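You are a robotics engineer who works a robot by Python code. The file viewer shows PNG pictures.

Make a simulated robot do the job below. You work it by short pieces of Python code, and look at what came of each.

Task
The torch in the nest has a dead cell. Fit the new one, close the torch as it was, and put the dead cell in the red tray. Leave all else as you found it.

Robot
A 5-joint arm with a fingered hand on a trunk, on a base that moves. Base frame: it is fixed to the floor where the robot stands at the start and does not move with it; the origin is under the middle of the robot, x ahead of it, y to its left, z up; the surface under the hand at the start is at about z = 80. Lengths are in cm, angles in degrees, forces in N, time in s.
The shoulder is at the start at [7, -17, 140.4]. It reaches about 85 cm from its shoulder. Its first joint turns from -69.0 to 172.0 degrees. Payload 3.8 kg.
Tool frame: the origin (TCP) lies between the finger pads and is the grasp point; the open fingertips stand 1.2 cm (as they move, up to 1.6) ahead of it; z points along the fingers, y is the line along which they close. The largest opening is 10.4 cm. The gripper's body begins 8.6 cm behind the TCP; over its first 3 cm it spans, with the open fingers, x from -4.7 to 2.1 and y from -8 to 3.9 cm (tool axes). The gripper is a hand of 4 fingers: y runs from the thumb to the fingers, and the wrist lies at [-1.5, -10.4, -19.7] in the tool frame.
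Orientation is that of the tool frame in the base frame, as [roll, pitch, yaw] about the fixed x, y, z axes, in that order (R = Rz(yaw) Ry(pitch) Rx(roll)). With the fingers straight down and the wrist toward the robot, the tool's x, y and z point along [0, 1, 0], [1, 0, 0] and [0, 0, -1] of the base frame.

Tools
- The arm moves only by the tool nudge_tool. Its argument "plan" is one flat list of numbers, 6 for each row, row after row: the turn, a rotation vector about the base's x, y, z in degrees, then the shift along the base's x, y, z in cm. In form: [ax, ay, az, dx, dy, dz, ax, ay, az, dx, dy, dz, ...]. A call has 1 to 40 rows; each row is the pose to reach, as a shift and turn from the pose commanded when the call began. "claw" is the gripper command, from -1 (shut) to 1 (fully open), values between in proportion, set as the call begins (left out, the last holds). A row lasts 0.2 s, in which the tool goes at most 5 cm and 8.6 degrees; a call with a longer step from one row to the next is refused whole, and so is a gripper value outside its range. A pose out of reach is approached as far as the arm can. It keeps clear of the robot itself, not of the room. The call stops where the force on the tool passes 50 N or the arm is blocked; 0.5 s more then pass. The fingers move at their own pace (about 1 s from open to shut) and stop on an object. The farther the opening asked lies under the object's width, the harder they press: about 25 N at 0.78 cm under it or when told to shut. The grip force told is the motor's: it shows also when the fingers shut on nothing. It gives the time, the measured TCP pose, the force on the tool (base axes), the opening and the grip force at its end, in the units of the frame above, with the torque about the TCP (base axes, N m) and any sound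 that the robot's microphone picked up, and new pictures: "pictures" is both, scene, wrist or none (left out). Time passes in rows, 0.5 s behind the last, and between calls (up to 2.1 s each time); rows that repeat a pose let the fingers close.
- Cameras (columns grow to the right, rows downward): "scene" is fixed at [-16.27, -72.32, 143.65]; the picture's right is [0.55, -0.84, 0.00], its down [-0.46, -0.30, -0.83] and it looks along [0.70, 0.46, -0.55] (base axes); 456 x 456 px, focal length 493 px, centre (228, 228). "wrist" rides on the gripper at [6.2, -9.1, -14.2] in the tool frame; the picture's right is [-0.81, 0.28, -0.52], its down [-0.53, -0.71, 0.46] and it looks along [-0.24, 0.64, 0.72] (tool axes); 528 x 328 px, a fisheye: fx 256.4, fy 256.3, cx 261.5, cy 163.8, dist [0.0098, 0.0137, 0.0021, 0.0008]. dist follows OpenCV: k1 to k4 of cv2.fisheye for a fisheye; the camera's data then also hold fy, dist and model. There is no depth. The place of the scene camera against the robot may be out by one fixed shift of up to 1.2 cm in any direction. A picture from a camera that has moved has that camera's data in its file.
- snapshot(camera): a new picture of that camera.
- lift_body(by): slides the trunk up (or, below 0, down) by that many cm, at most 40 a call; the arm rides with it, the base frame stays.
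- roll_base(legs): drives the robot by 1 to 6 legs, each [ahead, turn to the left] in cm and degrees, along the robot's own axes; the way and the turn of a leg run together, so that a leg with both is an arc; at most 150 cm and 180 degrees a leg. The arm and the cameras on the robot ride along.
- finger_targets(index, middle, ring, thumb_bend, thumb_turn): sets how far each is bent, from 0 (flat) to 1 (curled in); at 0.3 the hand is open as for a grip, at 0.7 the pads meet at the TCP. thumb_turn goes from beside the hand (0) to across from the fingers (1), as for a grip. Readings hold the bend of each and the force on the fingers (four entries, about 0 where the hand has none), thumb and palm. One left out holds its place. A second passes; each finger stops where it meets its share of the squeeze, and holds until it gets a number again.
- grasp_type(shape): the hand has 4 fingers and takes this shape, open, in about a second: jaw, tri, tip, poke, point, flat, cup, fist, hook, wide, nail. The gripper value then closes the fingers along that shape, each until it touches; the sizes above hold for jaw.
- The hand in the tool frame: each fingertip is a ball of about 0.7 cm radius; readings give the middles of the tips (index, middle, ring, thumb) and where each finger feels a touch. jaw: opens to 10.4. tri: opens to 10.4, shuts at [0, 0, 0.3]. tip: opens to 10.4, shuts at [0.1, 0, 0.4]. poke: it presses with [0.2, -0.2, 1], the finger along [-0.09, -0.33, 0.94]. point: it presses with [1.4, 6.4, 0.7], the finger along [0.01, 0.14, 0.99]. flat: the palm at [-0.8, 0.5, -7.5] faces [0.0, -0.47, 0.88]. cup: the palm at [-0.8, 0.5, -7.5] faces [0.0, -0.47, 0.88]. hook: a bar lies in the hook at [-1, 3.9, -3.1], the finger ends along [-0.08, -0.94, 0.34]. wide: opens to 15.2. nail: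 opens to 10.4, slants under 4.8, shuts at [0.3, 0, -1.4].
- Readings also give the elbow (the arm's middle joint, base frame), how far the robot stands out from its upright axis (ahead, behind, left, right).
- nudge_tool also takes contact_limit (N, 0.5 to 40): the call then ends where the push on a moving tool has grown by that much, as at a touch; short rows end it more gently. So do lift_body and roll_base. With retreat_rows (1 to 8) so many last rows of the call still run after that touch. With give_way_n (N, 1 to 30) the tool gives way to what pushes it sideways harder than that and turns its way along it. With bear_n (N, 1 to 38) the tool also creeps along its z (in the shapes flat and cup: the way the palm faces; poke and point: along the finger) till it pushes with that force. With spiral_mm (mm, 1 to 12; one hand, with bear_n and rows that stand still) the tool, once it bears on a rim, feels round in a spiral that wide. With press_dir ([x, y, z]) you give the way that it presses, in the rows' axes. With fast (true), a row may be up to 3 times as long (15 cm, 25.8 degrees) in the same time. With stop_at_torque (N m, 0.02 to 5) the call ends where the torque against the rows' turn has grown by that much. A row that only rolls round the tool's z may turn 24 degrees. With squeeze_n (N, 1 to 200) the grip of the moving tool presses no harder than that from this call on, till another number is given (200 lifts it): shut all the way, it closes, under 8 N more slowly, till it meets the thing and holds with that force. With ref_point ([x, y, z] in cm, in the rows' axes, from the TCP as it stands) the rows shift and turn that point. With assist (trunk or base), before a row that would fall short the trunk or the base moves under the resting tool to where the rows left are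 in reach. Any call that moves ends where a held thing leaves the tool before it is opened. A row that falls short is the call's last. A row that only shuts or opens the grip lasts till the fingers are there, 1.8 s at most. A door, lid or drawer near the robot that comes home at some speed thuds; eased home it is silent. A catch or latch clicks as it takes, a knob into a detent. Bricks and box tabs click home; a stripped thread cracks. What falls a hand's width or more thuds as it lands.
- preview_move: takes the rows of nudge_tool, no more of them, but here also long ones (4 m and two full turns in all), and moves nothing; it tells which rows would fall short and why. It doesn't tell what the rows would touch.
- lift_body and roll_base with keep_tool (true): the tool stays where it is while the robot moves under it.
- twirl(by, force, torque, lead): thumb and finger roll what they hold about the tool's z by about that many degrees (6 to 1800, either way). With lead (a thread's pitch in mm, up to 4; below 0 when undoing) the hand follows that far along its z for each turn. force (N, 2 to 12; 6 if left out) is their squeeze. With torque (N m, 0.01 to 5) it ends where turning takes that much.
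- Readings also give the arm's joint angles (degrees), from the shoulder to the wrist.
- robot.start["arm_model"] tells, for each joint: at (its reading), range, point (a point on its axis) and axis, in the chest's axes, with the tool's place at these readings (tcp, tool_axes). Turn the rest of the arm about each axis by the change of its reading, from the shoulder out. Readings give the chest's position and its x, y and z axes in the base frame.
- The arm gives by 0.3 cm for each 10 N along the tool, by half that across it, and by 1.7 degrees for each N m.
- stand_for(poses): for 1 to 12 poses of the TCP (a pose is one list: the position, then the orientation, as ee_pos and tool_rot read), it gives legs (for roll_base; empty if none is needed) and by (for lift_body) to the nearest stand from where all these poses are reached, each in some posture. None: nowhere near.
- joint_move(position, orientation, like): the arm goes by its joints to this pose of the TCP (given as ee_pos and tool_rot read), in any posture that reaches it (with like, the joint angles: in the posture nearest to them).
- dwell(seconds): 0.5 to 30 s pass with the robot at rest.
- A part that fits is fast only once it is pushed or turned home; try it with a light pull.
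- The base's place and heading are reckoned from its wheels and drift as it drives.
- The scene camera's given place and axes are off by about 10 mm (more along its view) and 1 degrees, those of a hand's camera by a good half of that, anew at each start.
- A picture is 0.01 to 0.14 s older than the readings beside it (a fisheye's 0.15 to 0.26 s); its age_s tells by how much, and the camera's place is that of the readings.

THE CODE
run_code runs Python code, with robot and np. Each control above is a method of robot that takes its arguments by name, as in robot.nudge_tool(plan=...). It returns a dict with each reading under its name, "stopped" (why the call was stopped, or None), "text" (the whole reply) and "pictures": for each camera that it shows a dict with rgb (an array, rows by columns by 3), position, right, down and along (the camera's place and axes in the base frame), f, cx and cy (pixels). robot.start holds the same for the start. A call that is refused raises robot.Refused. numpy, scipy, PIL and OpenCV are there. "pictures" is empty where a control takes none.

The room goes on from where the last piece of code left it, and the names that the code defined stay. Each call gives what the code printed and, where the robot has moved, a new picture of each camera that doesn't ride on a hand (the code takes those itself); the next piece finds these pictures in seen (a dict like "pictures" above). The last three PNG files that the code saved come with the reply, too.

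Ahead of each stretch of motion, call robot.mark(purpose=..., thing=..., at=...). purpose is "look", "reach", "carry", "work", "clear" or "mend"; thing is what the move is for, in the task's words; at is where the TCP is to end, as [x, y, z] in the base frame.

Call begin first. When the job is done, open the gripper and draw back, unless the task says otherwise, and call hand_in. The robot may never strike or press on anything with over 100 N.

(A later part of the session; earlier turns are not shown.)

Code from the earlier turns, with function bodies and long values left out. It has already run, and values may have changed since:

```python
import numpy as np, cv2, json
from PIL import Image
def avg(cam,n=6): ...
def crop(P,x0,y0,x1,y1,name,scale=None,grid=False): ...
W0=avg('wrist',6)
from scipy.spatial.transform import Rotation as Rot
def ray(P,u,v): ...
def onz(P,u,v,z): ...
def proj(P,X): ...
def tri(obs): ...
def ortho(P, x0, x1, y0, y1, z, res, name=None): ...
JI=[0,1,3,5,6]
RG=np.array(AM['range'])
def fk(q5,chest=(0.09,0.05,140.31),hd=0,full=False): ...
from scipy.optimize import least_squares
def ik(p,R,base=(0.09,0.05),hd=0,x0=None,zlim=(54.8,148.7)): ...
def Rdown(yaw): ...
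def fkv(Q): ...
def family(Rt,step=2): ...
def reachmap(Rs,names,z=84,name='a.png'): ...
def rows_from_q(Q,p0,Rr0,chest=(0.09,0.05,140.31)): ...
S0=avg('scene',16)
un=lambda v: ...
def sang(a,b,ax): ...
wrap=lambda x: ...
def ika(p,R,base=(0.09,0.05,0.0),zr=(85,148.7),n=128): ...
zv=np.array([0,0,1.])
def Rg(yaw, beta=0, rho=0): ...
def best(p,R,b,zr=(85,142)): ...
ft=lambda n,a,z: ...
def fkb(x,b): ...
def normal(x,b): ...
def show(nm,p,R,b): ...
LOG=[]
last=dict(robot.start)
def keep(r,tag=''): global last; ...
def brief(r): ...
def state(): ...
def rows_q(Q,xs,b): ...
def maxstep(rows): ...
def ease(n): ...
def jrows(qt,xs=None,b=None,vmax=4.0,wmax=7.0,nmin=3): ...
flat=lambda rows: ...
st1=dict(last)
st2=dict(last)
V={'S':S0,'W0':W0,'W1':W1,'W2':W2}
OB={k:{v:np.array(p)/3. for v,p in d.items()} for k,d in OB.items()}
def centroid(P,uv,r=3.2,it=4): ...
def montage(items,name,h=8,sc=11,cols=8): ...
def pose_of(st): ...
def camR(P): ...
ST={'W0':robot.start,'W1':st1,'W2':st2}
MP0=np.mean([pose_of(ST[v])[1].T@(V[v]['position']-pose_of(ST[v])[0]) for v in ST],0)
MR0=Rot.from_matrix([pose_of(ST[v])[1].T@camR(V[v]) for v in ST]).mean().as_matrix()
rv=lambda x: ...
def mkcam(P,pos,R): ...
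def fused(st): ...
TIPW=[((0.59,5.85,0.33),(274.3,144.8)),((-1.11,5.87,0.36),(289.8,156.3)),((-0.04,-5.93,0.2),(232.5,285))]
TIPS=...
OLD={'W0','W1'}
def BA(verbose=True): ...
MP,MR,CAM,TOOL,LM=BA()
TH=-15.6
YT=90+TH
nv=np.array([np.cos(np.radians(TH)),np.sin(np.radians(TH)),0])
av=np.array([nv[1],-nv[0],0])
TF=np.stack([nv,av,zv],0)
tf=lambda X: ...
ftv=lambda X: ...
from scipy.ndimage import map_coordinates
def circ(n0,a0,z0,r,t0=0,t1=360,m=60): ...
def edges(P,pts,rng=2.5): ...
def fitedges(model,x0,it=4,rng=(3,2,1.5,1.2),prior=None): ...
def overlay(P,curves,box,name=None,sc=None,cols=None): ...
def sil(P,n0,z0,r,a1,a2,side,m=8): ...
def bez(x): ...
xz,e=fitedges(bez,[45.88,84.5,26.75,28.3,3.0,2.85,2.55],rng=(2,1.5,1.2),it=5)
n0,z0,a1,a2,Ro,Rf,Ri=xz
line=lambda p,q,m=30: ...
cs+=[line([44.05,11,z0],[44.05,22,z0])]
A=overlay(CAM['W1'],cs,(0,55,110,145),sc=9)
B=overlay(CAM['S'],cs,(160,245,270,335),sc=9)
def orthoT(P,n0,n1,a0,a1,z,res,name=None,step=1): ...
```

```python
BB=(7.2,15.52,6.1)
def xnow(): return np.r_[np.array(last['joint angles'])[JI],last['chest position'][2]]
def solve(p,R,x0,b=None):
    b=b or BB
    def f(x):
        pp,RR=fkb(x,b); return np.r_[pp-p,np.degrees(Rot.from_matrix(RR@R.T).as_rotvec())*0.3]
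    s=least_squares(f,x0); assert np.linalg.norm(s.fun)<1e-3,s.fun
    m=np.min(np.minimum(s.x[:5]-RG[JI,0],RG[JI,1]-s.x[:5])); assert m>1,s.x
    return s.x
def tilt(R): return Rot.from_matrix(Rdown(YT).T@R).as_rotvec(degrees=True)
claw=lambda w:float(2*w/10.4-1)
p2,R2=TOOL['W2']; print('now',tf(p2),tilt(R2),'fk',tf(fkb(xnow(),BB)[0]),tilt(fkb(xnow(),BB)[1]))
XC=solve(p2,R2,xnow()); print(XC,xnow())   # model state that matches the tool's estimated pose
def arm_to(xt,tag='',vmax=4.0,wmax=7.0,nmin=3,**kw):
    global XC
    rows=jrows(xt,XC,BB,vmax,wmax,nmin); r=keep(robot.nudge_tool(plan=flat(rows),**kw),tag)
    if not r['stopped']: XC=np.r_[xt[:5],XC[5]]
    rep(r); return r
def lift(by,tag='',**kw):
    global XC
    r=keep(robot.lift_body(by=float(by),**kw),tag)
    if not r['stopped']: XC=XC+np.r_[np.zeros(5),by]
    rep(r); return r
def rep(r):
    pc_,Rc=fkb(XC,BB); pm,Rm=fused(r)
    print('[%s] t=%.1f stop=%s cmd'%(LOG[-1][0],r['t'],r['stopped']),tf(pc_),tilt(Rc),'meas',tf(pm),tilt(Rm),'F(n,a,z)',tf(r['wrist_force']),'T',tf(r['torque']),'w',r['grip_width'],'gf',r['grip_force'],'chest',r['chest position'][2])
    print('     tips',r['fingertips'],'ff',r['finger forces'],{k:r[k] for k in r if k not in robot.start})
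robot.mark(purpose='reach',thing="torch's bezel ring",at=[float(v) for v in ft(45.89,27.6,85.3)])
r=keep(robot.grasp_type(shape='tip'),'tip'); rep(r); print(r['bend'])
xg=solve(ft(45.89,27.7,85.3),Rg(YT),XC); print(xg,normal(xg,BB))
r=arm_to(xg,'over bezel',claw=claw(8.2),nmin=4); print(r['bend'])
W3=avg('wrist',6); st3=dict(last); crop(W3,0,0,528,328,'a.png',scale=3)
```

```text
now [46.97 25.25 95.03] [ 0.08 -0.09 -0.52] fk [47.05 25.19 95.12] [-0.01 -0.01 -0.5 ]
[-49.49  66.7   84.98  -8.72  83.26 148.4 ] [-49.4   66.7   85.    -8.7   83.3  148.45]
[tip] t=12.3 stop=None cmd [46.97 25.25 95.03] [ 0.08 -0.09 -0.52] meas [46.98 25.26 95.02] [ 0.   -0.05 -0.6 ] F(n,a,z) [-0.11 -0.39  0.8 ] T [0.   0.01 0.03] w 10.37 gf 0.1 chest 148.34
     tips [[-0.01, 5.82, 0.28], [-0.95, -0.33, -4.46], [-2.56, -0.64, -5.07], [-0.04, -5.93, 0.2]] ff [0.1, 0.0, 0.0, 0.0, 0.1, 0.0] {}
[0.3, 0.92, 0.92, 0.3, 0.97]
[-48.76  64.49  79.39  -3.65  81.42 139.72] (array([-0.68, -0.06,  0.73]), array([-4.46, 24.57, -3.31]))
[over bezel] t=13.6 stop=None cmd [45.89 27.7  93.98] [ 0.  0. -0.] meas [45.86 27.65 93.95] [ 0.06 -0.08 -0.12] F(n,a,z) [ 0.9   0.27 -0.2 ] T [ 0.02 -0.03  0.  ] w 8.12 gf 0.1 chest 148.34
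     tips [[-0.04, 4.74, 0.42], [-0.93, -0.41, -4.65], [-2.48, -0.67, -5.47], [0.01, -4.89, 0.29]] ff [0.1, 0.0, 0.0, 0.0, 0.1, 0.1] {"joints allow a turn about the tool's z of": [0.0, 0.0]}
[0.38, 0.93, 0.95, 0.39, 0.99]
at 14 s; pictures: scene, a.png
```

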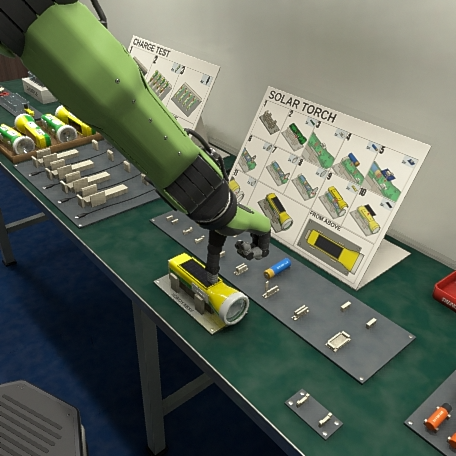

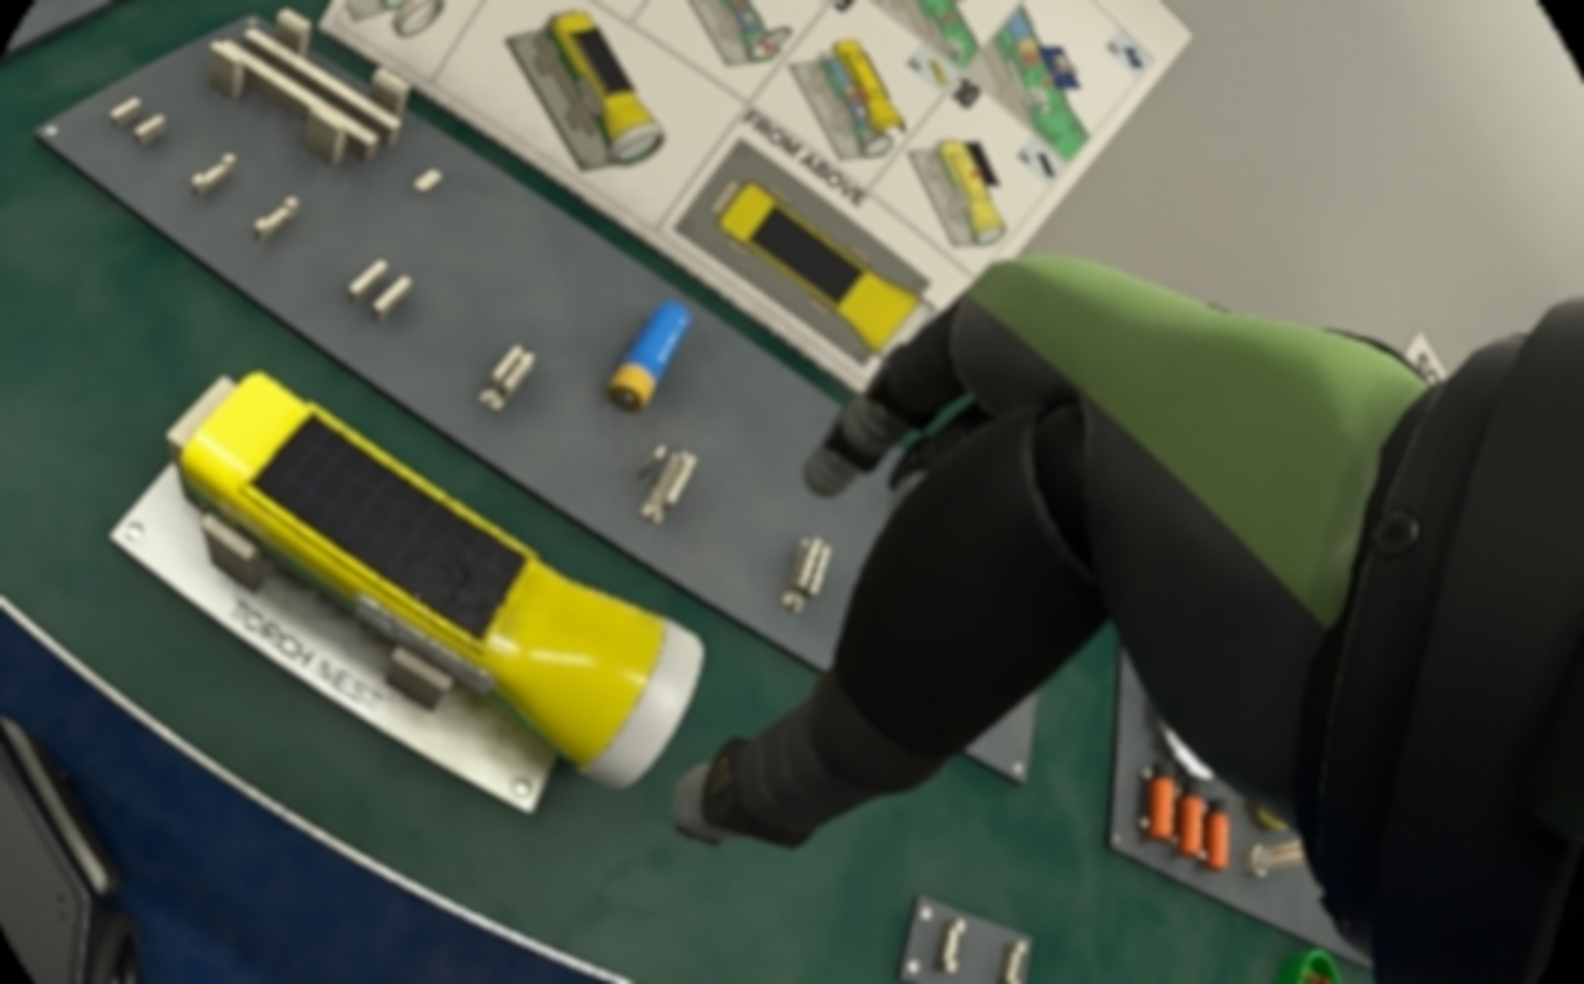

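```python
def backplane(P,uv,X,nrm):
    uv=np.atleast_2d(uv); 
    if P.get('model')=='fisheye':
        x=(uv[:,0]-P['cx'])/P['f']; y=(uv[:,1]-P['cy'])/P['fy']; td=np.maximum(np.hypot(x,y),1e-9); th=td.copy(); k=P['dist']
        for i in range(8): th=td/(1+k[0]*th**2+k[1]*th**4+k[2]*th**6+k[3]*th**8)
        d=np.stack([np.sin(th)*x/td,np.sin(th)*y/td,np.cos(th)],1)
    else: d=np.stack([(uv[:,0]-P['cx'])/P['f'],(uv[:,1]-P['cy'])/P['f'],np.ones(len(uv))],1)
    d=d@np.stack([P['right'],P['down'],P['along']],0); o=np.array(P['position'])
    return o+d*(((X-o)@nrm)/(d@nrm))[:,None]
def samp(P,uv):
    return np.stack([map_coordinates(P['f32'][:,:,c],[uv[:,1]-0.5,uv[:,0]-0.5],order=1,mode='nearest') for c in range(3)],-1)
def track(Pref,uvref,X,Pn,nrm=zv,h=6,s=6):
    u0=proj(Pn,X)[0]; H,Wd=Pn['rgb'].shape[:2]
    if not(h+1<u0[0]<Wd-h-1 and h+1<u0[1]<H-h-1): return None,0
    g=np.arange(-h,h+0.01,0.25); G=np.stack(np.meshgrid(g,g),-1).reshape(-1,2)
    ur=proj(Pref,backplane(Pn,u0+G,X,nrm)); ur=ur+(uvref-proj(Pref,X)[0]); T=samp(Pref,ur).reshape(len(g),len(g),3).astype(np.float32)
    g2=np.arange(-h-s,h+s+0.01,0.25); G2=np.stack(np.meshgrid(g2,g2),-1).reshape(-1,2); I=samp(Pn,u0+G2).reshape(len(g2),len(g2),3).astype(np.float32)
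    C=cv2.matchTemplate(I,T,cv2.TM_CCOEFF_NORMED); j,i=np.unravel_index(C.argmax(),C.shape)
    if i in(0,C.shape[1]-1) or j in(0,C.shape[0]-1): return None,0
    dx=0.5*(C[j,i-1]-C[j,i+1])/(C[j,i-1]-2*C[j,i]+C[j,i+1]); dy=0.5*(C[j-1,i]-C[j+1,i])/(C[j-1,i]-2*C[j,i]+C[j+1,i])
    return u0+np.array([i+dx,j+dy])*0.25-s,C.max()
def wcam(P,p,R): return mkcam(P,p+R@MP,R@MR)
def addview(name,P,st,skip=(),thr=0.93):
    V[name]=P; ST[name]=st; Pn=wcam(P,*fused(st)); got=[]
    for k in OB:
        if k.startswith(skip): continue
        refs=[v for v in OB[k] if v!='S' and v!=name and v in CAM]
        if not refs: continue
        vd=lambda C:un(C['position']-LM[k])
        v=max(refs,key=lambda v:vd(CAM[v])@vd(Pn)); uv,c=track(CAM[v],OB[k][v],LM[k],Pn)
        if c>thr: OB[k][name]=uv; got.append(k)
    print(name,got)
# more landmarks: small rests on the mat, as seen in W2
for k,uv,z in (('r_sw',(155,162),81),('r_v1',(233,222),81),('r_v2',(298,268),81),('r_pcb',(405,342),81),('r_lens',(533,425),81.3),('r_blk',(449,225),80.6),('t1',(290,683),80.4),('t2',(345,720),80.4)):
    uv=np.array(uv)/3; X=onz(CAM['W2'],*uv,z); OB[k]={'W2':uv}
    for v in ('W0','W1','S'):
        u,c=track(CAM['W2'],uv,X,CAM[v],h=5,s=3)
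        if c>0.85: OB[k][v]=u
    LM[k]=X
addview('W3',W3,st3,skip=('zz',))
for k in list(OB):
    if len(OB[k])<2: del OB[k]
MP,MR,CAM,TOOL,LM=BA()
print(tf(TOOL['W3'][0]),tilt(TOOL['W3'][1]),tf(LM['p_nr']),tf(LM['p_fl']))
xz,e=fitedges(bez,xz,rng=(1.5,1.2),it=3); print('n0,z0,a1,a2,Ro,Rf,Ri',xz,e)
```

```text
W3 ['m_nl', 'm_nr', 'n_nl', 'n_nr', 's1', 'm2', 'card_bl', 'p_fl', 'p_fr', 'p_nr', 'p_nl', 'nc_nl', 'nc_nr', 'mc_nl', 'mc_nr', 'r_sw', 'r_v1', 'r_v2', 'r_pcb', 'r_lens', 'r_blk', 't1', 't2']
cost 34.39535611715174 mount [-0.16 -0.26 -0.01  0.51 -0.65 -0.16] +- [0.1  0.12 0.13 0.23 0.16 0.28] 
scene [-0.1   0.54 -0.41 -1.09 -0.2   0.45] odo [-0.03 -0.39  0.1 ]
m_nl [ 53.81 -10.1   80.38] {'S': [-0.3, -0.1], 'W2': [0.1, -0.0], 'W3': [0.1, 0.1]}
m_fl [ 67.9  -10.04  80.39] {'S': [0.5, 0.1], 'W2': [-0.3, -0.1]}
m_nr [53.76 49.07 80.39] {'S': [0.0, 0.0], 'W0': [0.1, -0.2], 'W1': [-0.1, 0.1], 'W2': [-0.0, 0.1], 'W3': [-0.0, 0.0]}
m_fr [67.79 49.02 80.36] {'S': [-0.2, -0.2], 'W0': [-0.0, -0.1], 'W1': [0.4, 0.2]}
n_nl [42.22  9.07 80.39] {'S': [0.0, 0.2], 'W2': [-0.0, -0.1], 'W3': [0.0, 0.0]}
n_nr [42.26 25.94 80.41] {'S': [0.3, 0.2], 'W1': [0.1, 0.1], 'W2': [-0.1, -0.0], 'W3': [-0.2, -0.1]}
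s1 [44.47 44.95 80.34] {'S': [-0.1, -0.0], 'W0': [-0.2, 0.1], 'W1': [-0.1, -0.1], 'W2': [0.3, -0.0], 'W3': [0.2, -0.0]}
s2 [41.89 44.99 80.37] {'S': [-0.1, -0.2], 'W0': [0.0, 0.2], 'W1': [0.1, -0.1]}
s3 [44.5  51.6  80.37] {'S': [-0.1, -0.2], 'W0': [0.1, 0.1], 'W1': [0.0, 0.1]}
s4 [41.89 51.62 80.37] {'S': [-0.0, -0.2], 'W1': [0.1, 0.1]}
m2 [52.73 58.51 80.42] {'S': [0.2, -0.0], 'W0': [0.1, -0.1], 'W2': [-0.3, 0.2], 'W3': [-0.4, 0.1]}
card_bl [70.87 -7.02 80.36] {'S': [-0.1, 0.3], 'W0': [-0.0, -0.3], 'W2': [-0.0, -0.2], 'W3': [0.1, 0.2]}
card_br [70.71 35.39 80.28] {'S': [0.2, 0.4], 'W0': [-0.2, 0.0], 'W1': [-0.0, -0.5]}
p_fl [47.32 13.66 86.34] {'S': [-0.3, -0.3], 'W1': [-0.3, 0.2], 'W2': [0.3, 0.1], 'W3': [0.1, -0.2]}
p_fr [47.4  21.96 86.37] {'S': [0.6, 0.0], 'W1': [0.2, -0.3], 'W2': [-0.4, 0.0], 'W3': [-0.0, 0.3]}
p_nr [44.29 21.97 86.36] {'S': [0.0, 0.0], 'W1': [0.2, -0.1], 'W2': [-0.4, 0.1], 'W3': [0.2, 0.0]}
p_nl [44.29 13.68 86.35] {'S': [0.0, -0.0], 'W2': [0.1, 0.1], 'W3': [-0.1, -0.1]}
nc_nl [41.55  8.5  80.51] {'S': [-0.2, -0.0], 'W2': [0.1, -0.0], 'W3': [0.0, 0.0]}
nc_nr [41.59 26.65 80.45] {'S': [-0.4, 0.2], 'W1': [0.3, -0.3], 'W2': [-0.0, 0.0], 'W3': [-0.0, 0.1]}
mc_nl [ 52.82 -10.06  80.87] {'S': [0.1, 0.1], 'W2': [0.0, 0.1], 'W3': [-0.1, -0.1]}
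mc_nr [53.15 49.71 80.35] {'S': [0.0, 0.5], 'W0': [-0.5, 0.1], 'W1': [-0.2, 0.1], 'W2': [0.2, -0.4], 'W3': [0.3, -0.4]}
r_sw [56.78 -6.54 81.29] {'W2': [0.1, 0.0], 'W0': [0.1, 0.0], 'S': [-0.1, -0.2], 'W3': [-0.0, 0.1]}
r_v1 [56.72 -0.65 81.18] {'W2': [0.1, 0.1], 'W0': [0.1, 0.0], 'S': [-0.3, -0.2], 'W3': [0.0, 0.1]}
r_v2 [56.86  3.57 81.05] {'W2': [0.1, -0.0], 'W0': [0.1, 0.1], 'W1': [-0.3, -0.1], 'S': [0.0, 0.0], 'W3': [-0.0, 0.1]}
r_pcb [56.72 10.07 81.33] {'W2': [0.1, -0.0], 'W0': [0.1, 0.1], 'W1': [-0.3, 0.1], 'S': [-0.0, -0.0], 'W3': [0.1, -0.1]}
r_lens [56.57 16.96 81.8 ] {'W2': [0.0, 0.0], 'W1': [-0.1, 0.0], 'S': [0.2, -0.1], 'W3': [-0.1, -0.0]}
r_blk [64.66  6.92 80.6 ] {'W2': [-0.0, 0.1], 'W0': [0.1, 0.1], 'S': [-0.0, -0.2], 'W3': [-0.0, 0.0]}
t1 [42.23 14.74 80.6 ] {'W2': [0.1, 0.0], 'S': [-0.1, 0.0], 'W3': [-0.0, -0.1]}
t2 [42.09 17.16 81.16] {'W2': [-0.1, 0.3], 'S': [1.5, -0.0], 'W3': [-0.3, -0.2]}
sd X [0.12 0.1  0.14]
tips [array([0.3, 0.4]), array([ 0.1, -0.1]), array([ 1.9, -2. ])] [array([-0., -0.]), array([-0.2, -0.5]), array([-1. ,  0.2]), array([-0.7,  1.8])]
[45.91 27.56 93.98] [ 0.09 -0.08 -0.11] [44.29 21.97 86.36] [47.32 13.66 86.34]
n0,z0,a1,a2,Ro,Rf,Ri [45.83 84.62 26.88 28.27  2.89  2.85  2.5 ] 0.3317754441731722
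at 14 s; pictures: none, as the robot has not moved
```

```python
del OB['t2']
XC=solve(*TOOL['W3'],XC)
r=lift(85.1-TOOL['W3'][0][2],'down to bezel',contact_limit=5)
W4=avg('wrist',6); st4=dict(last); S4=avg('scene',6)
crop(W4,0,0,528,328,'a.png',scale=3); crop(S4,160,220,300,350,'b.png',grid=True)
```

```text
[down to bezel] t=19.6 stop=None cmd [45.91 27.56 85.1 ] [ 0.09 -0.08 -0.11] meas [45.84 27.63 85.04] [-0.1   0.02 -0.17] F(n,a,z) [-0.47  0.55 -0.2 ] T [ 0.01 -0.    0.01] w 8.12 gf 0.0 chest 139.54
     tips [[-0.04, 4.74, 0.42], [-0.93, -0.41, -4.65], [-2.48, -0.67, -5.47], [0.01, -4.89, 0.29]] ff [0.0, 0.0, 0.0, 0.0, 0.1, 0.0] {}
at 20 s; pictures: scene, a.png, b.png
```

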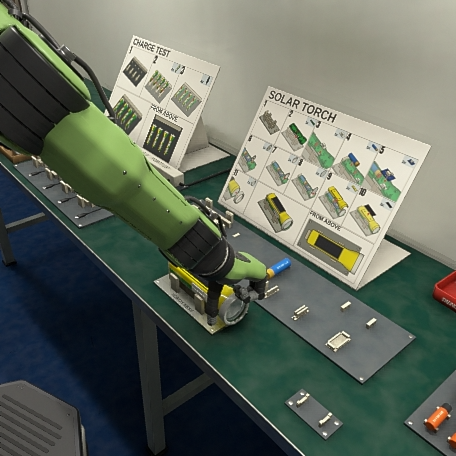

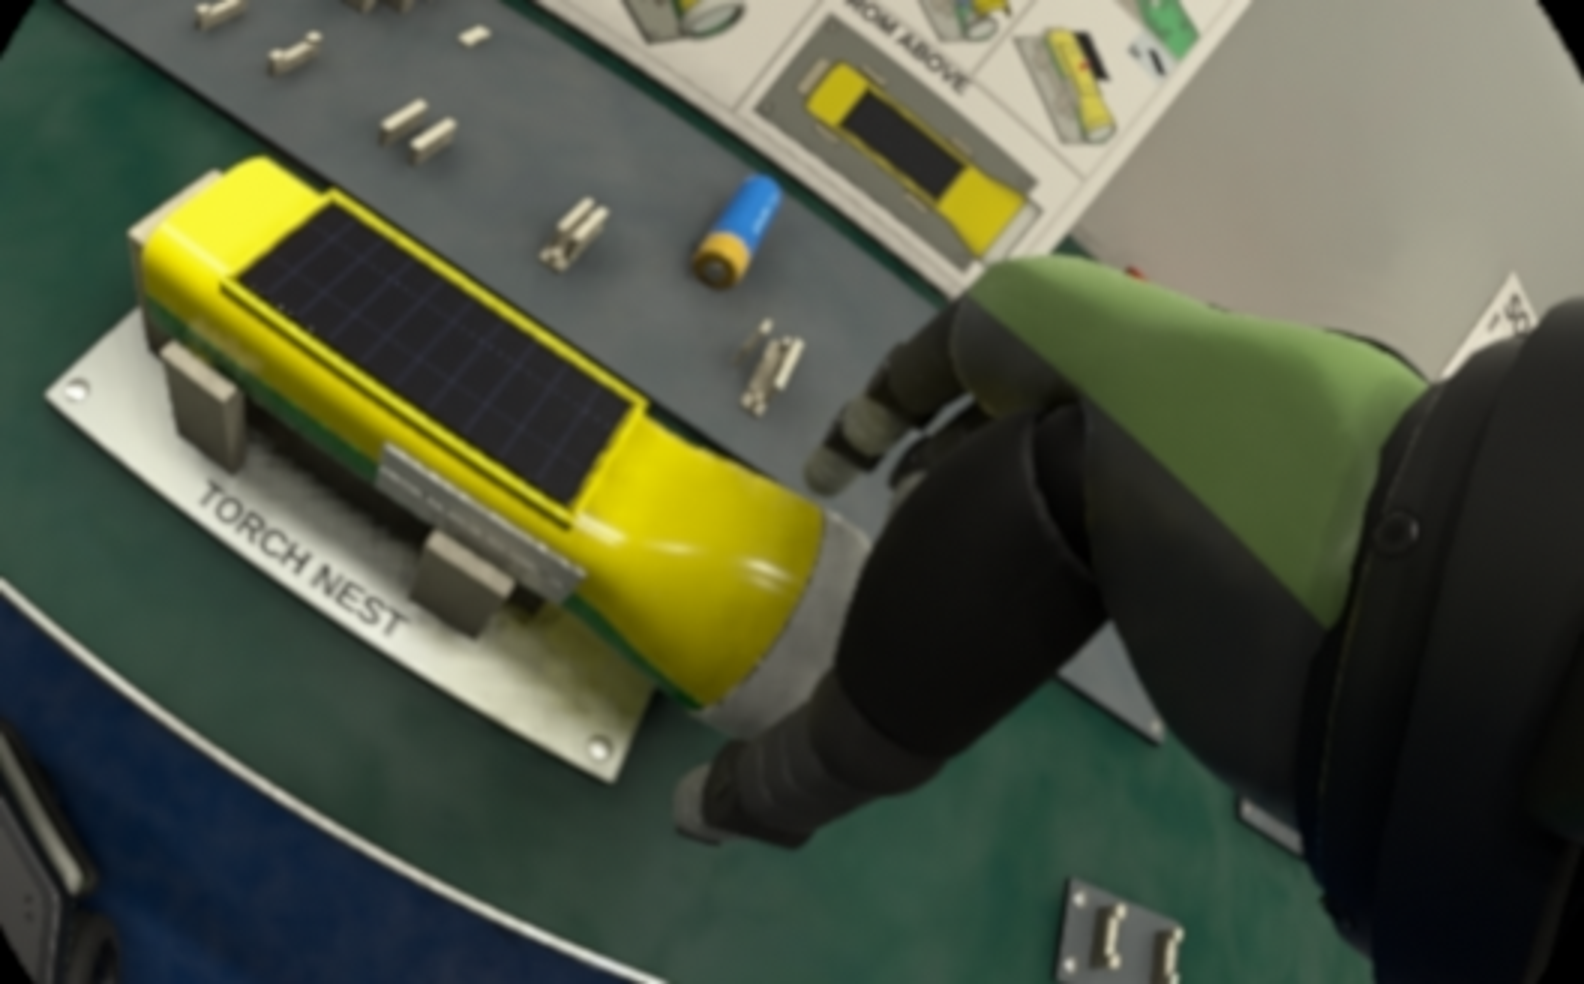

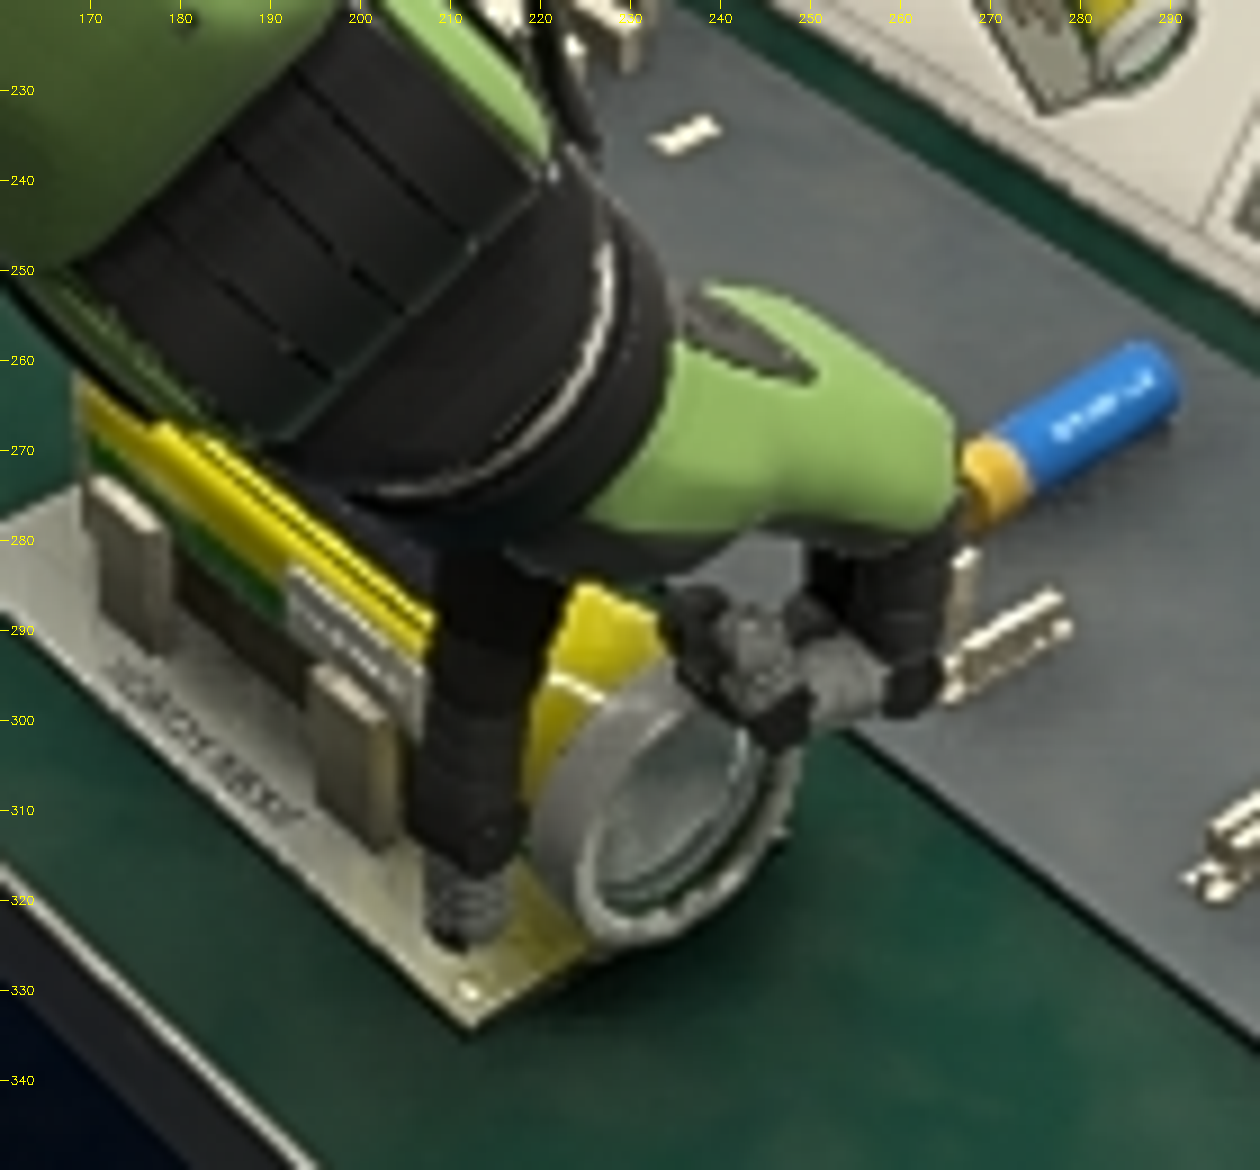

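```python
addview('W4',W4,st4,skip=('zz',),thr=0.9)
MP,MR,CAM,TOOL,LM=BA(False)
print(tf(TOOL['W4'][0]),tilt(TOOL['W4'][1]),tf(LM['p_nr']),tf(LM['p_fl']),MR0.T@(MP-MP0))
print({k:np.round(proj(CAM['W4'],LM[k])[0]-OB[k]['W4'],1).tolist() for k in OB if 'W4' in OB[k]})
xz,e=fitedges(lambda x:bez(x)+[(CAM['W4'],circ(x[0],x[2],x[1],x[4]-0.1,70,180,25))],xz,rng=(1.5,1.2),it=3); print('n0,z0,a1,a2,Ro,Rf,Ri',xz,e)
n0,z0,a1,a2,Ro,Rf,Ri=xz; p,R=TOOL['W4']
cs=[circ(n0,a1,z0,Ro),circ(n0,a2,z0,Rf)]+[np.array([p+R@t]) for t in last['fingertips']]
overlay(CAM['W4'],cs,(200,130,320,300),'a.png'); overlay(mkcam(S4,CAM['S']['position'],camR(CAM['S'])),cs,(195,270,270,340),'b.png')
def sideT(P,n,a0,a1,z0,z1,res):
    zs=z1-(np.arange(int((z1-z0)*res))+0.5)/res; as_=a0+(np.arange(int((a1-a0)*res))+0.5)/res
    A,Z=np.meshgrid(as_,zs); uv=proj(P,ftv(np.stack([np.full(A.size,n),A.ravel(),Z.ravel()],1))).astype(np.float32)-0.5
    im=cv2.remap(P['rgb'],uv[:,0].reshape(A.shape),uv[:,1].reshape(A.shape),cv2.INTER_CUBIC)
    for z in np.arange(np.ceil(z0),z1): r=int((z1-z)*res); cv2.line(im,(0,r),(12,r),(255,0,0),1); cv2.putText(im,'%g'%z,(14,r+4),0,0.4,(255,0,0),1)
    for a in np.arange(np.ceil(a0),a1): c=int((a-a0)*res); cv2.line(im,(c,0),(c,8),(255,0,0),1); cv2.putText(im,'%g'%a,(c-8,20),0,0.4,(255,0,0),1)
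    return im
Image.fromarray(np.vstack([sideT(CAM[v],43.85,9,26,82,87,80) for v in ('W4','S','W1')])).save('c.png')
```

```text
W4 ['n_nl', 'n_nr', 's1', 'p_fl', 'p_nr', 'p_nl', 'nc_nl', 'nc_nr', 'mc_nr', 'r_v2', 'r_pcb', 'r_lens', 'r_blk']
[45.85 27.63 85.07] [-0.01 -0.15 -0.17] [44.3  21.97 86.32] [47.32 13.65 86.27] [ 0.05  0.25 -0.13]
{'n_nl': [0.3, 0.1], 'n_nr': [-0.2, -0.2], 's1': [0.2, 0.1], 'p_fl': [0.3, -0.1], 'p_nr': [0.0, 0.0], 'p_nl': [0.0, -0.1], 'nc_nl': [-0.1, -0.0], 'nc_nr': [-0.2, 0.2], 'mc_nr': [0.1, -0.2], 'r_v2': [-0.3, 0.2], 'r_pcb': [-0.0, -0.0], 'r_lens': [0.0, 0.0], 'r_blk': [0.0, 0.1]}
n0,z0,a1,a2,Ro,Rf,Ri [45.83 84.59 26.89 28.28  2.89  2.84  2.51] 0.39050041381824285
at 20 s; pictures: a.png, b.png, c.png
```

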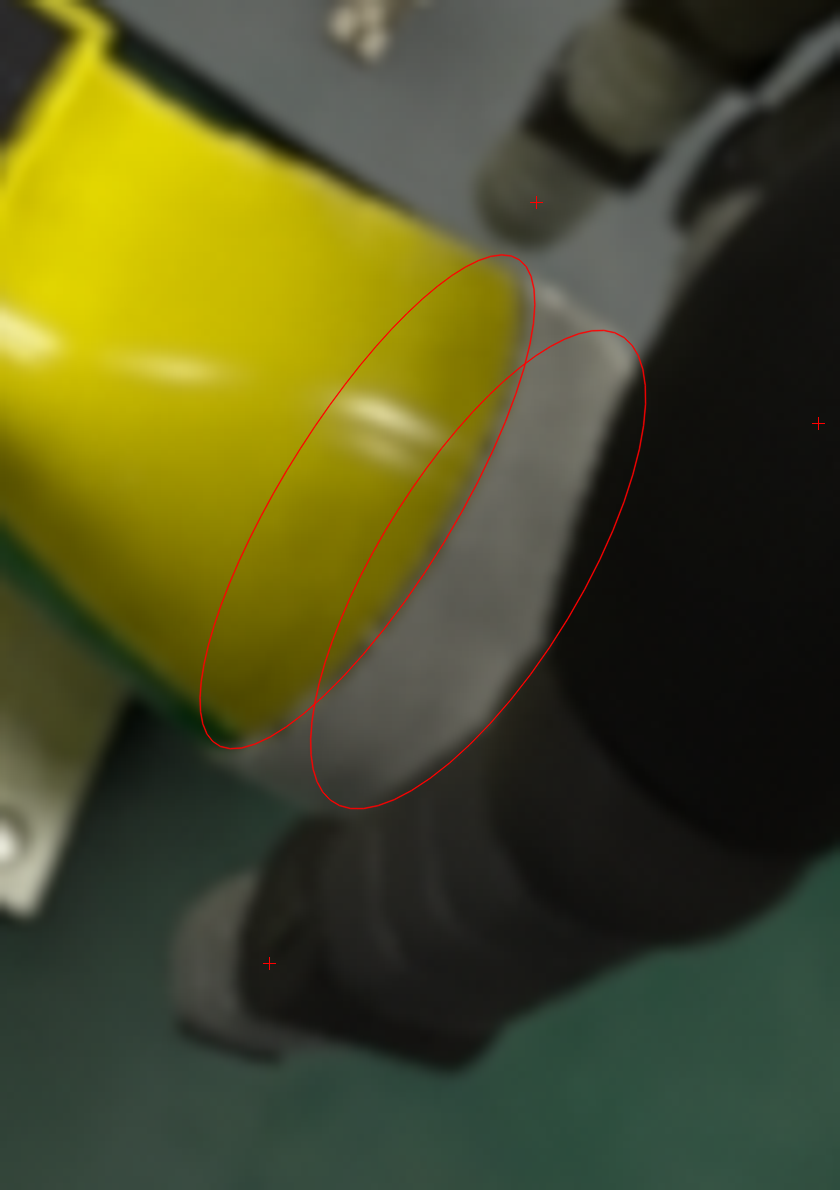

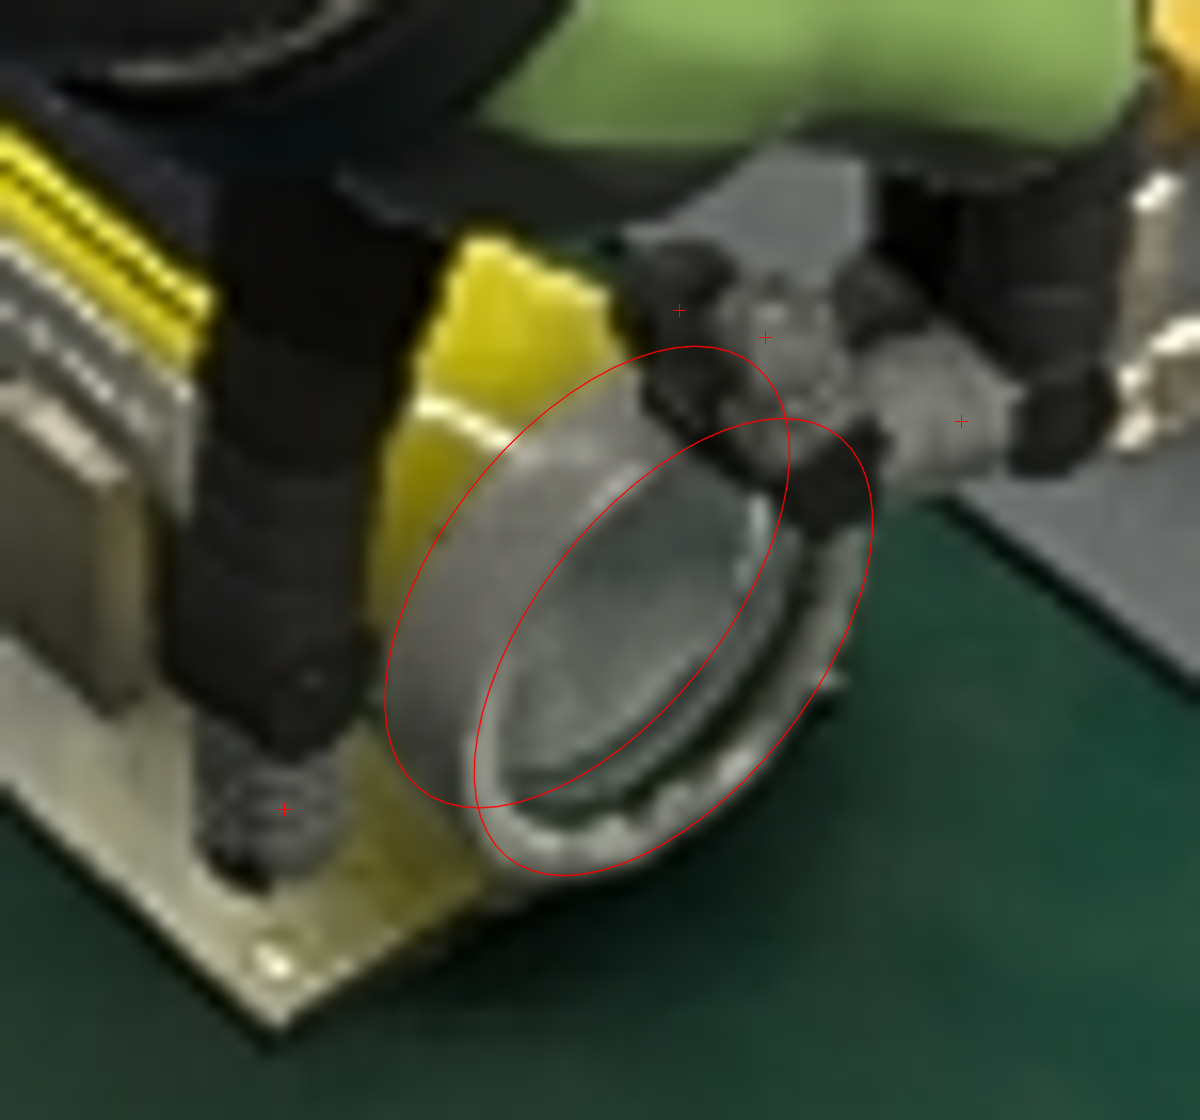

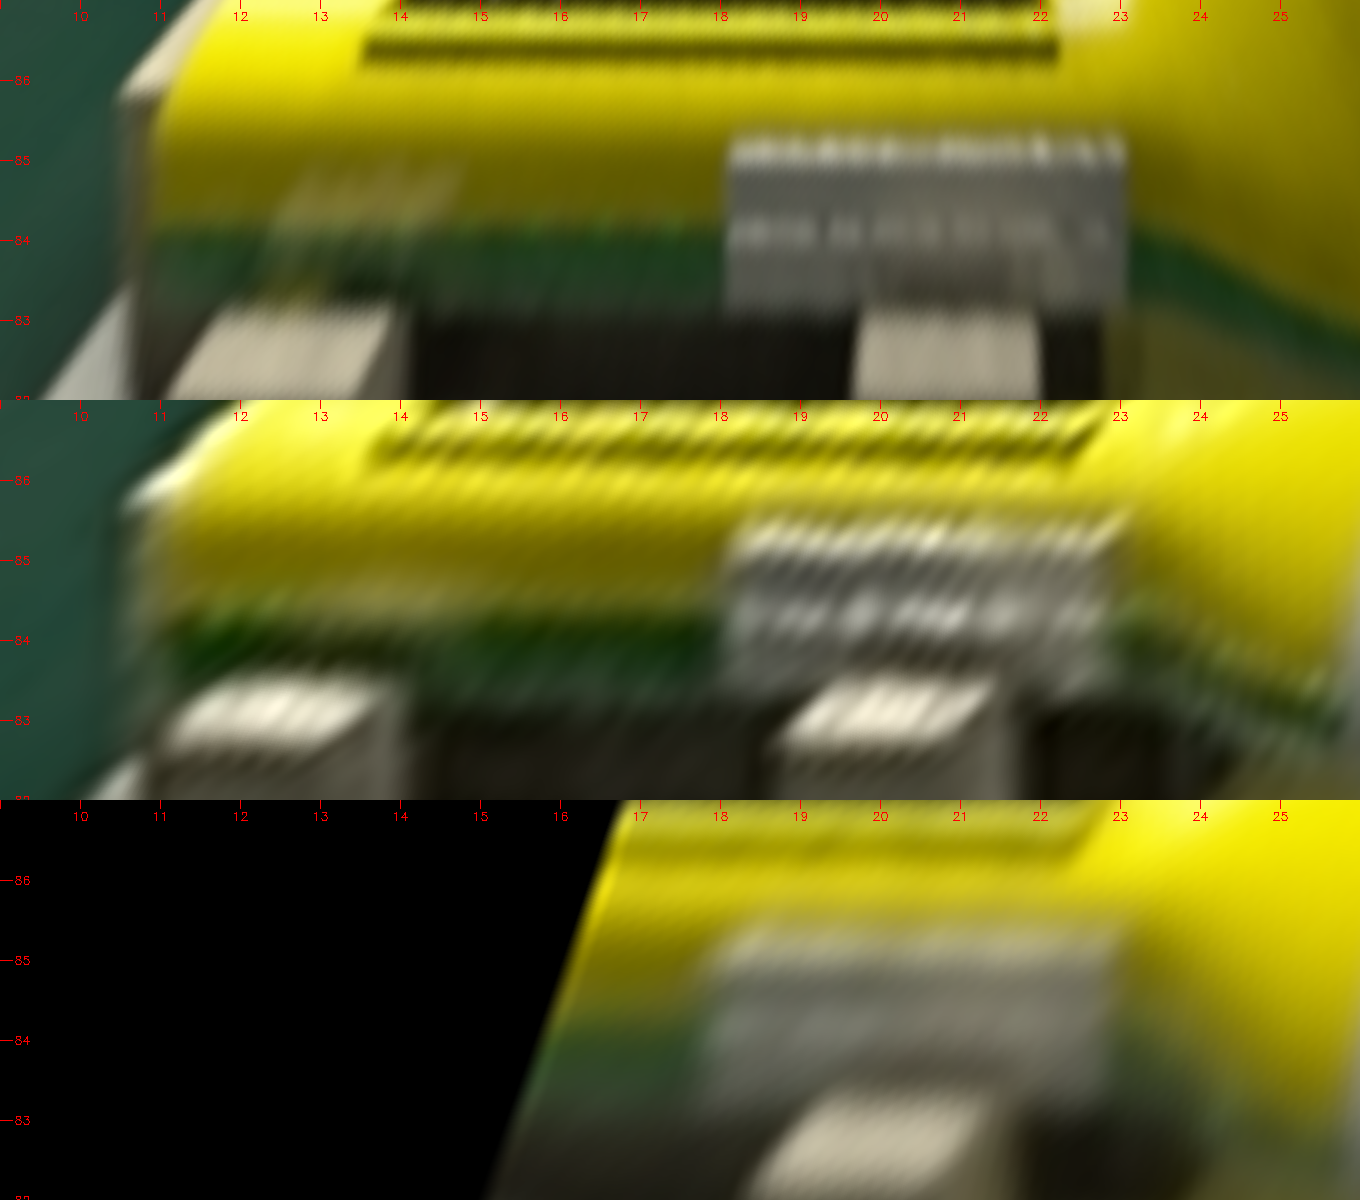

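```python
XC=solve(*TOOL['W4'],XC)
robot.mark(purpose='work',thing="torch's bezel ring",at=[float(v) for v in ft(45.85,30.2,85.1)])
def grip(w,tag='',n=1,**kw):
    r=keep(robot.nudge_tool(plan=[0.]*6*n,claw=-1.0 if w is None else claw(w),**kw),tag); rep(r); return r
r=grip(None,'close bezel',squeeze_n=20)
W5=avg('wrist',6); st5=dict(last); S5=avg('scene',6)
crop(W5,0,0,528,328,'a.png',scale=3); crop(S5,160,240,280,350,'b.png',grid=True)
```

```text
[close bezel] t=21.1 stop=None cmd [45.85 27.63 85.07] [-0.01 -0.15 -0.17] meas [45.84 27.64 85.05] [-0.09  0.01 -0.05] F(n,a,z) [0.53 0.79 2.1 ] T [ 0.    0.04 -0.03] w 5.17 gf 19.9 chest 139.54
     tips [[0.17, 3.25, 0.37], [-0.98, -0.39, -4.99], [-2.49, -0.68, -5.73], [0.04, -3.46, 0.36]] ff [15.3, 0.1, 0.0, 0.0, 15.4, 0.0] {'mean force': [0.02, -0.28, 0.41], 'touch': [[0.04, 2.82, 0.47], None, None, [0.01, -2.99, 0.41]], "joints allow a turn about the tool's z of": [0.0, 0.0]}
at 21 s; pictures: scene, a.png, b.png
```

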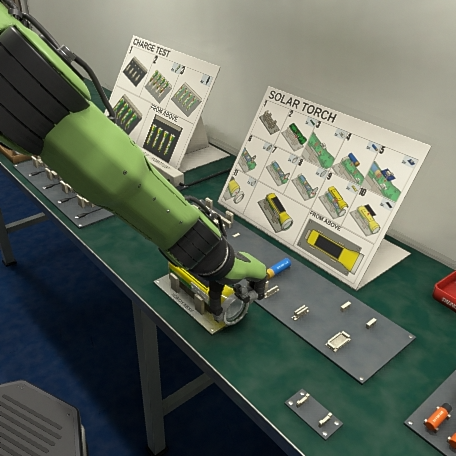

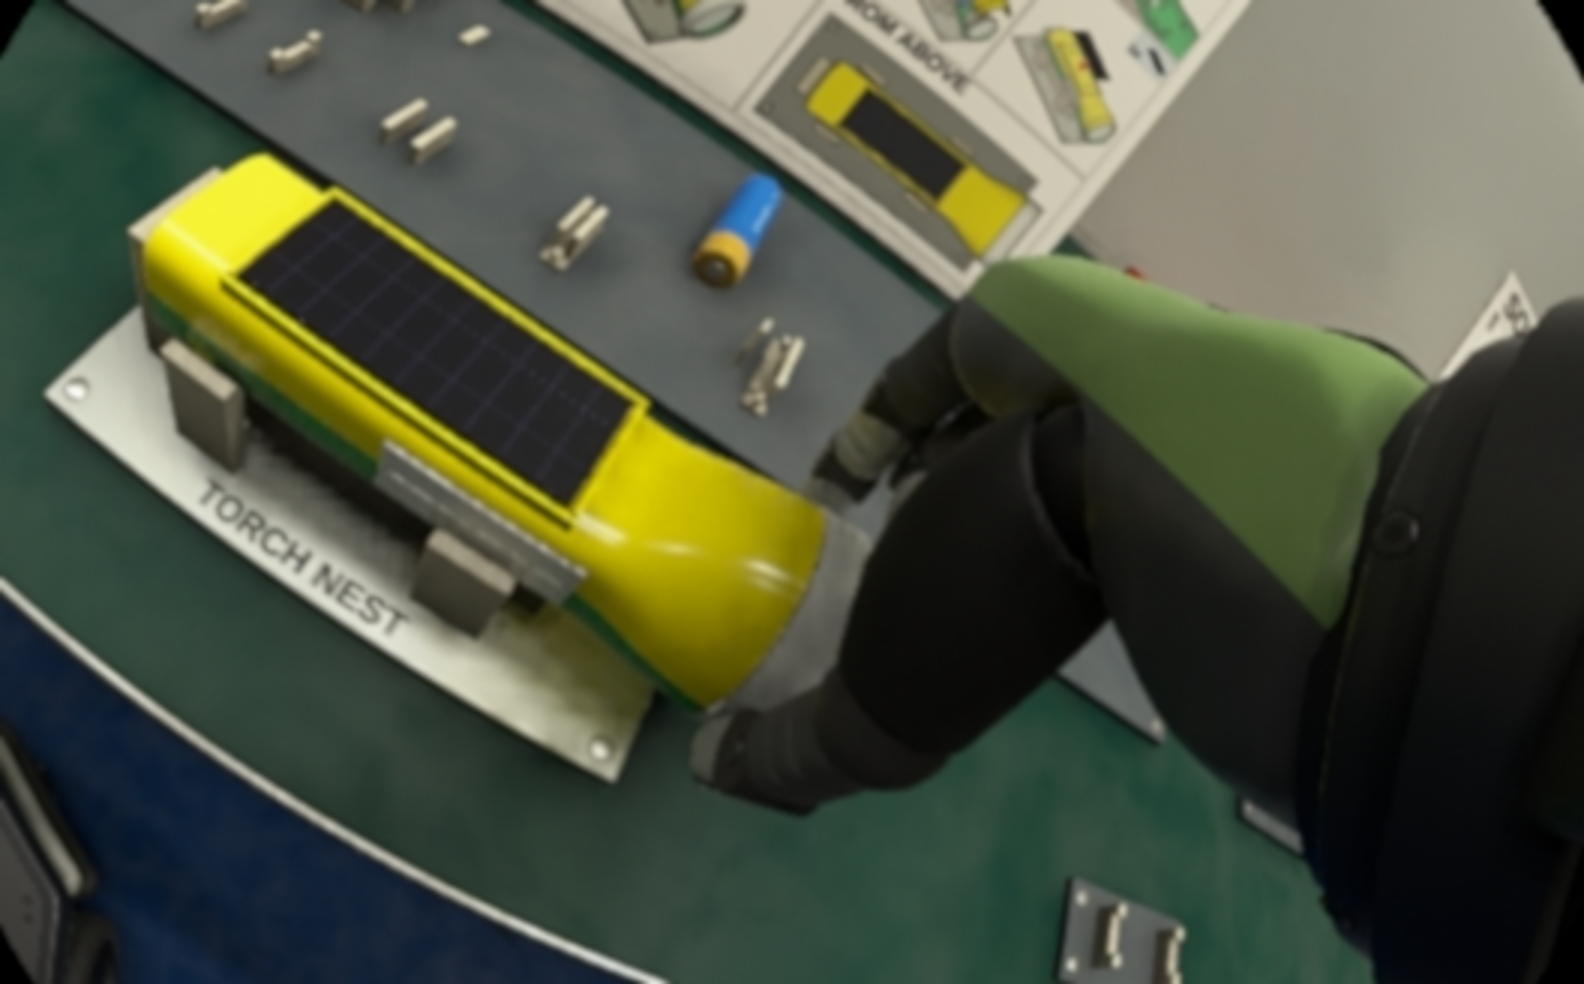

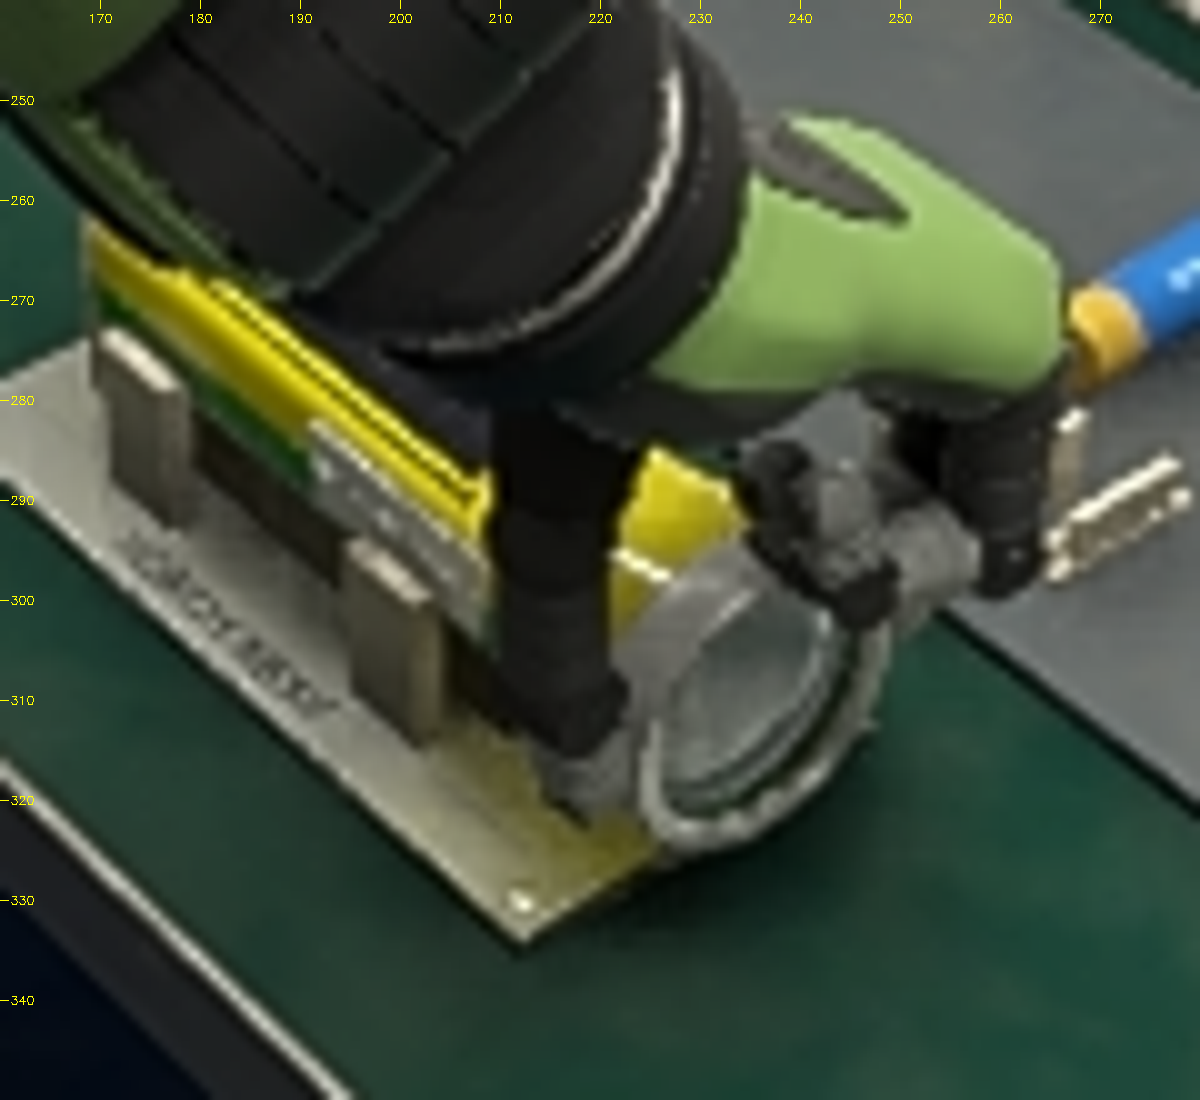

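```python
def solve5(p,R,x0,free,ref=np.zeros(3)):
    """trunk fixed; the tool point ref goes to p; a turn about the axis 'free' is left open"""
    free=un(free)
    def f(y):
        pp,RR=fkb(np.r_[y[:5],x0[5]],BB); Rt=rv(free*y[5])@R
        return np.r_[pp+RR@ref-p,np.degrees(Rot.from_matrix(RR@Rt.T).as_rotvec())*0.3]
    s=least_squares(f,np.r_[x0[:5],0]); assert np.linalg.norm(s.fun)<1e-3
    return np.r_[s.x[:5],x0[5]],s.x[5]
def path(Xs,tag='',**kw):
    global XC
    rows=rows_q(Xs,XC,BB); r=keep(robot.nudge_tool(plan=flat(rows),**kw),tag)
    if not r['stopped']: XC=np.array(Xs[-1])
    rep(r); return r
XB0=XC.copy(); pB0,RB0=fkb(XC,BB); refB=np.array([0.03,-0.085,0.47]); cB0=pB0+RB0@refB
for s in (0.5,1,2,3): print(s,solve5(cB0+av*s,RB0,XB0,av,refB))
r=path([solve5(cB0+av*s,RB0,XB0,av,refB)[0] for s in (0.1,0.25,0.4,0.55,0.7,0.7,0.7)],'pull',contact_limit=28)
W6=avg('wrist',4); S6=avg('scene',4)
crop(W6,0,0,528,328,'a.png',scale=3); crop(S6,160,240,280,350,'b.png',grid=True)
```

```text
0.5 (array([-48.63,  64.37,  78.46,  -2.78,  81.05, 139.54]), np.float64(0.0721250756623855))
1 (array([-48.52,  64.35,  77.39,  -1.74,  81.01, 139.54]), np.float64(0.16539284208973748))
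2 (array([-48.2 ,  64.23,  75.17,   0.38,  80.82, 139.54]), np.float64(0.4185717334680247))
3 (array([-47.73,  63.98,  72.84,   2.57,  80.48, 139.54]), np.float64(0.765959521555955))
[pull] t=22.7 stop=None cmd [45.85 28.33 85.07] [-0.12 -0.15 -0.17] meas [45.96 28.21 85.13] [-0.21  0.07 -0.13] F(n,a,z) [ 0.1  -0.03  0.6 ] T [ 0.02  0.   -0.01] w 4.82 gf 20.2 chest 139.54
     tips [[0.16, 3.14, 0.4], [-0.89, -0.17, -5.92], [-2.5, -0.52, -6.52], [0.04, -3.46, 0.36]] ff [18.2, 0.0, 0.1, 0.0, 18.7, 0.0] {'mean force': [0.02, 0.43, 0.05], 'touch': [[0.07, 2.79, 0.52], None, None, [-0.01, -2.98, 0.39]], "joints allow a turn about the tool's z of": [0.0, 0.0]}
at 23 s; pictures: scene, a.png, b.png
```

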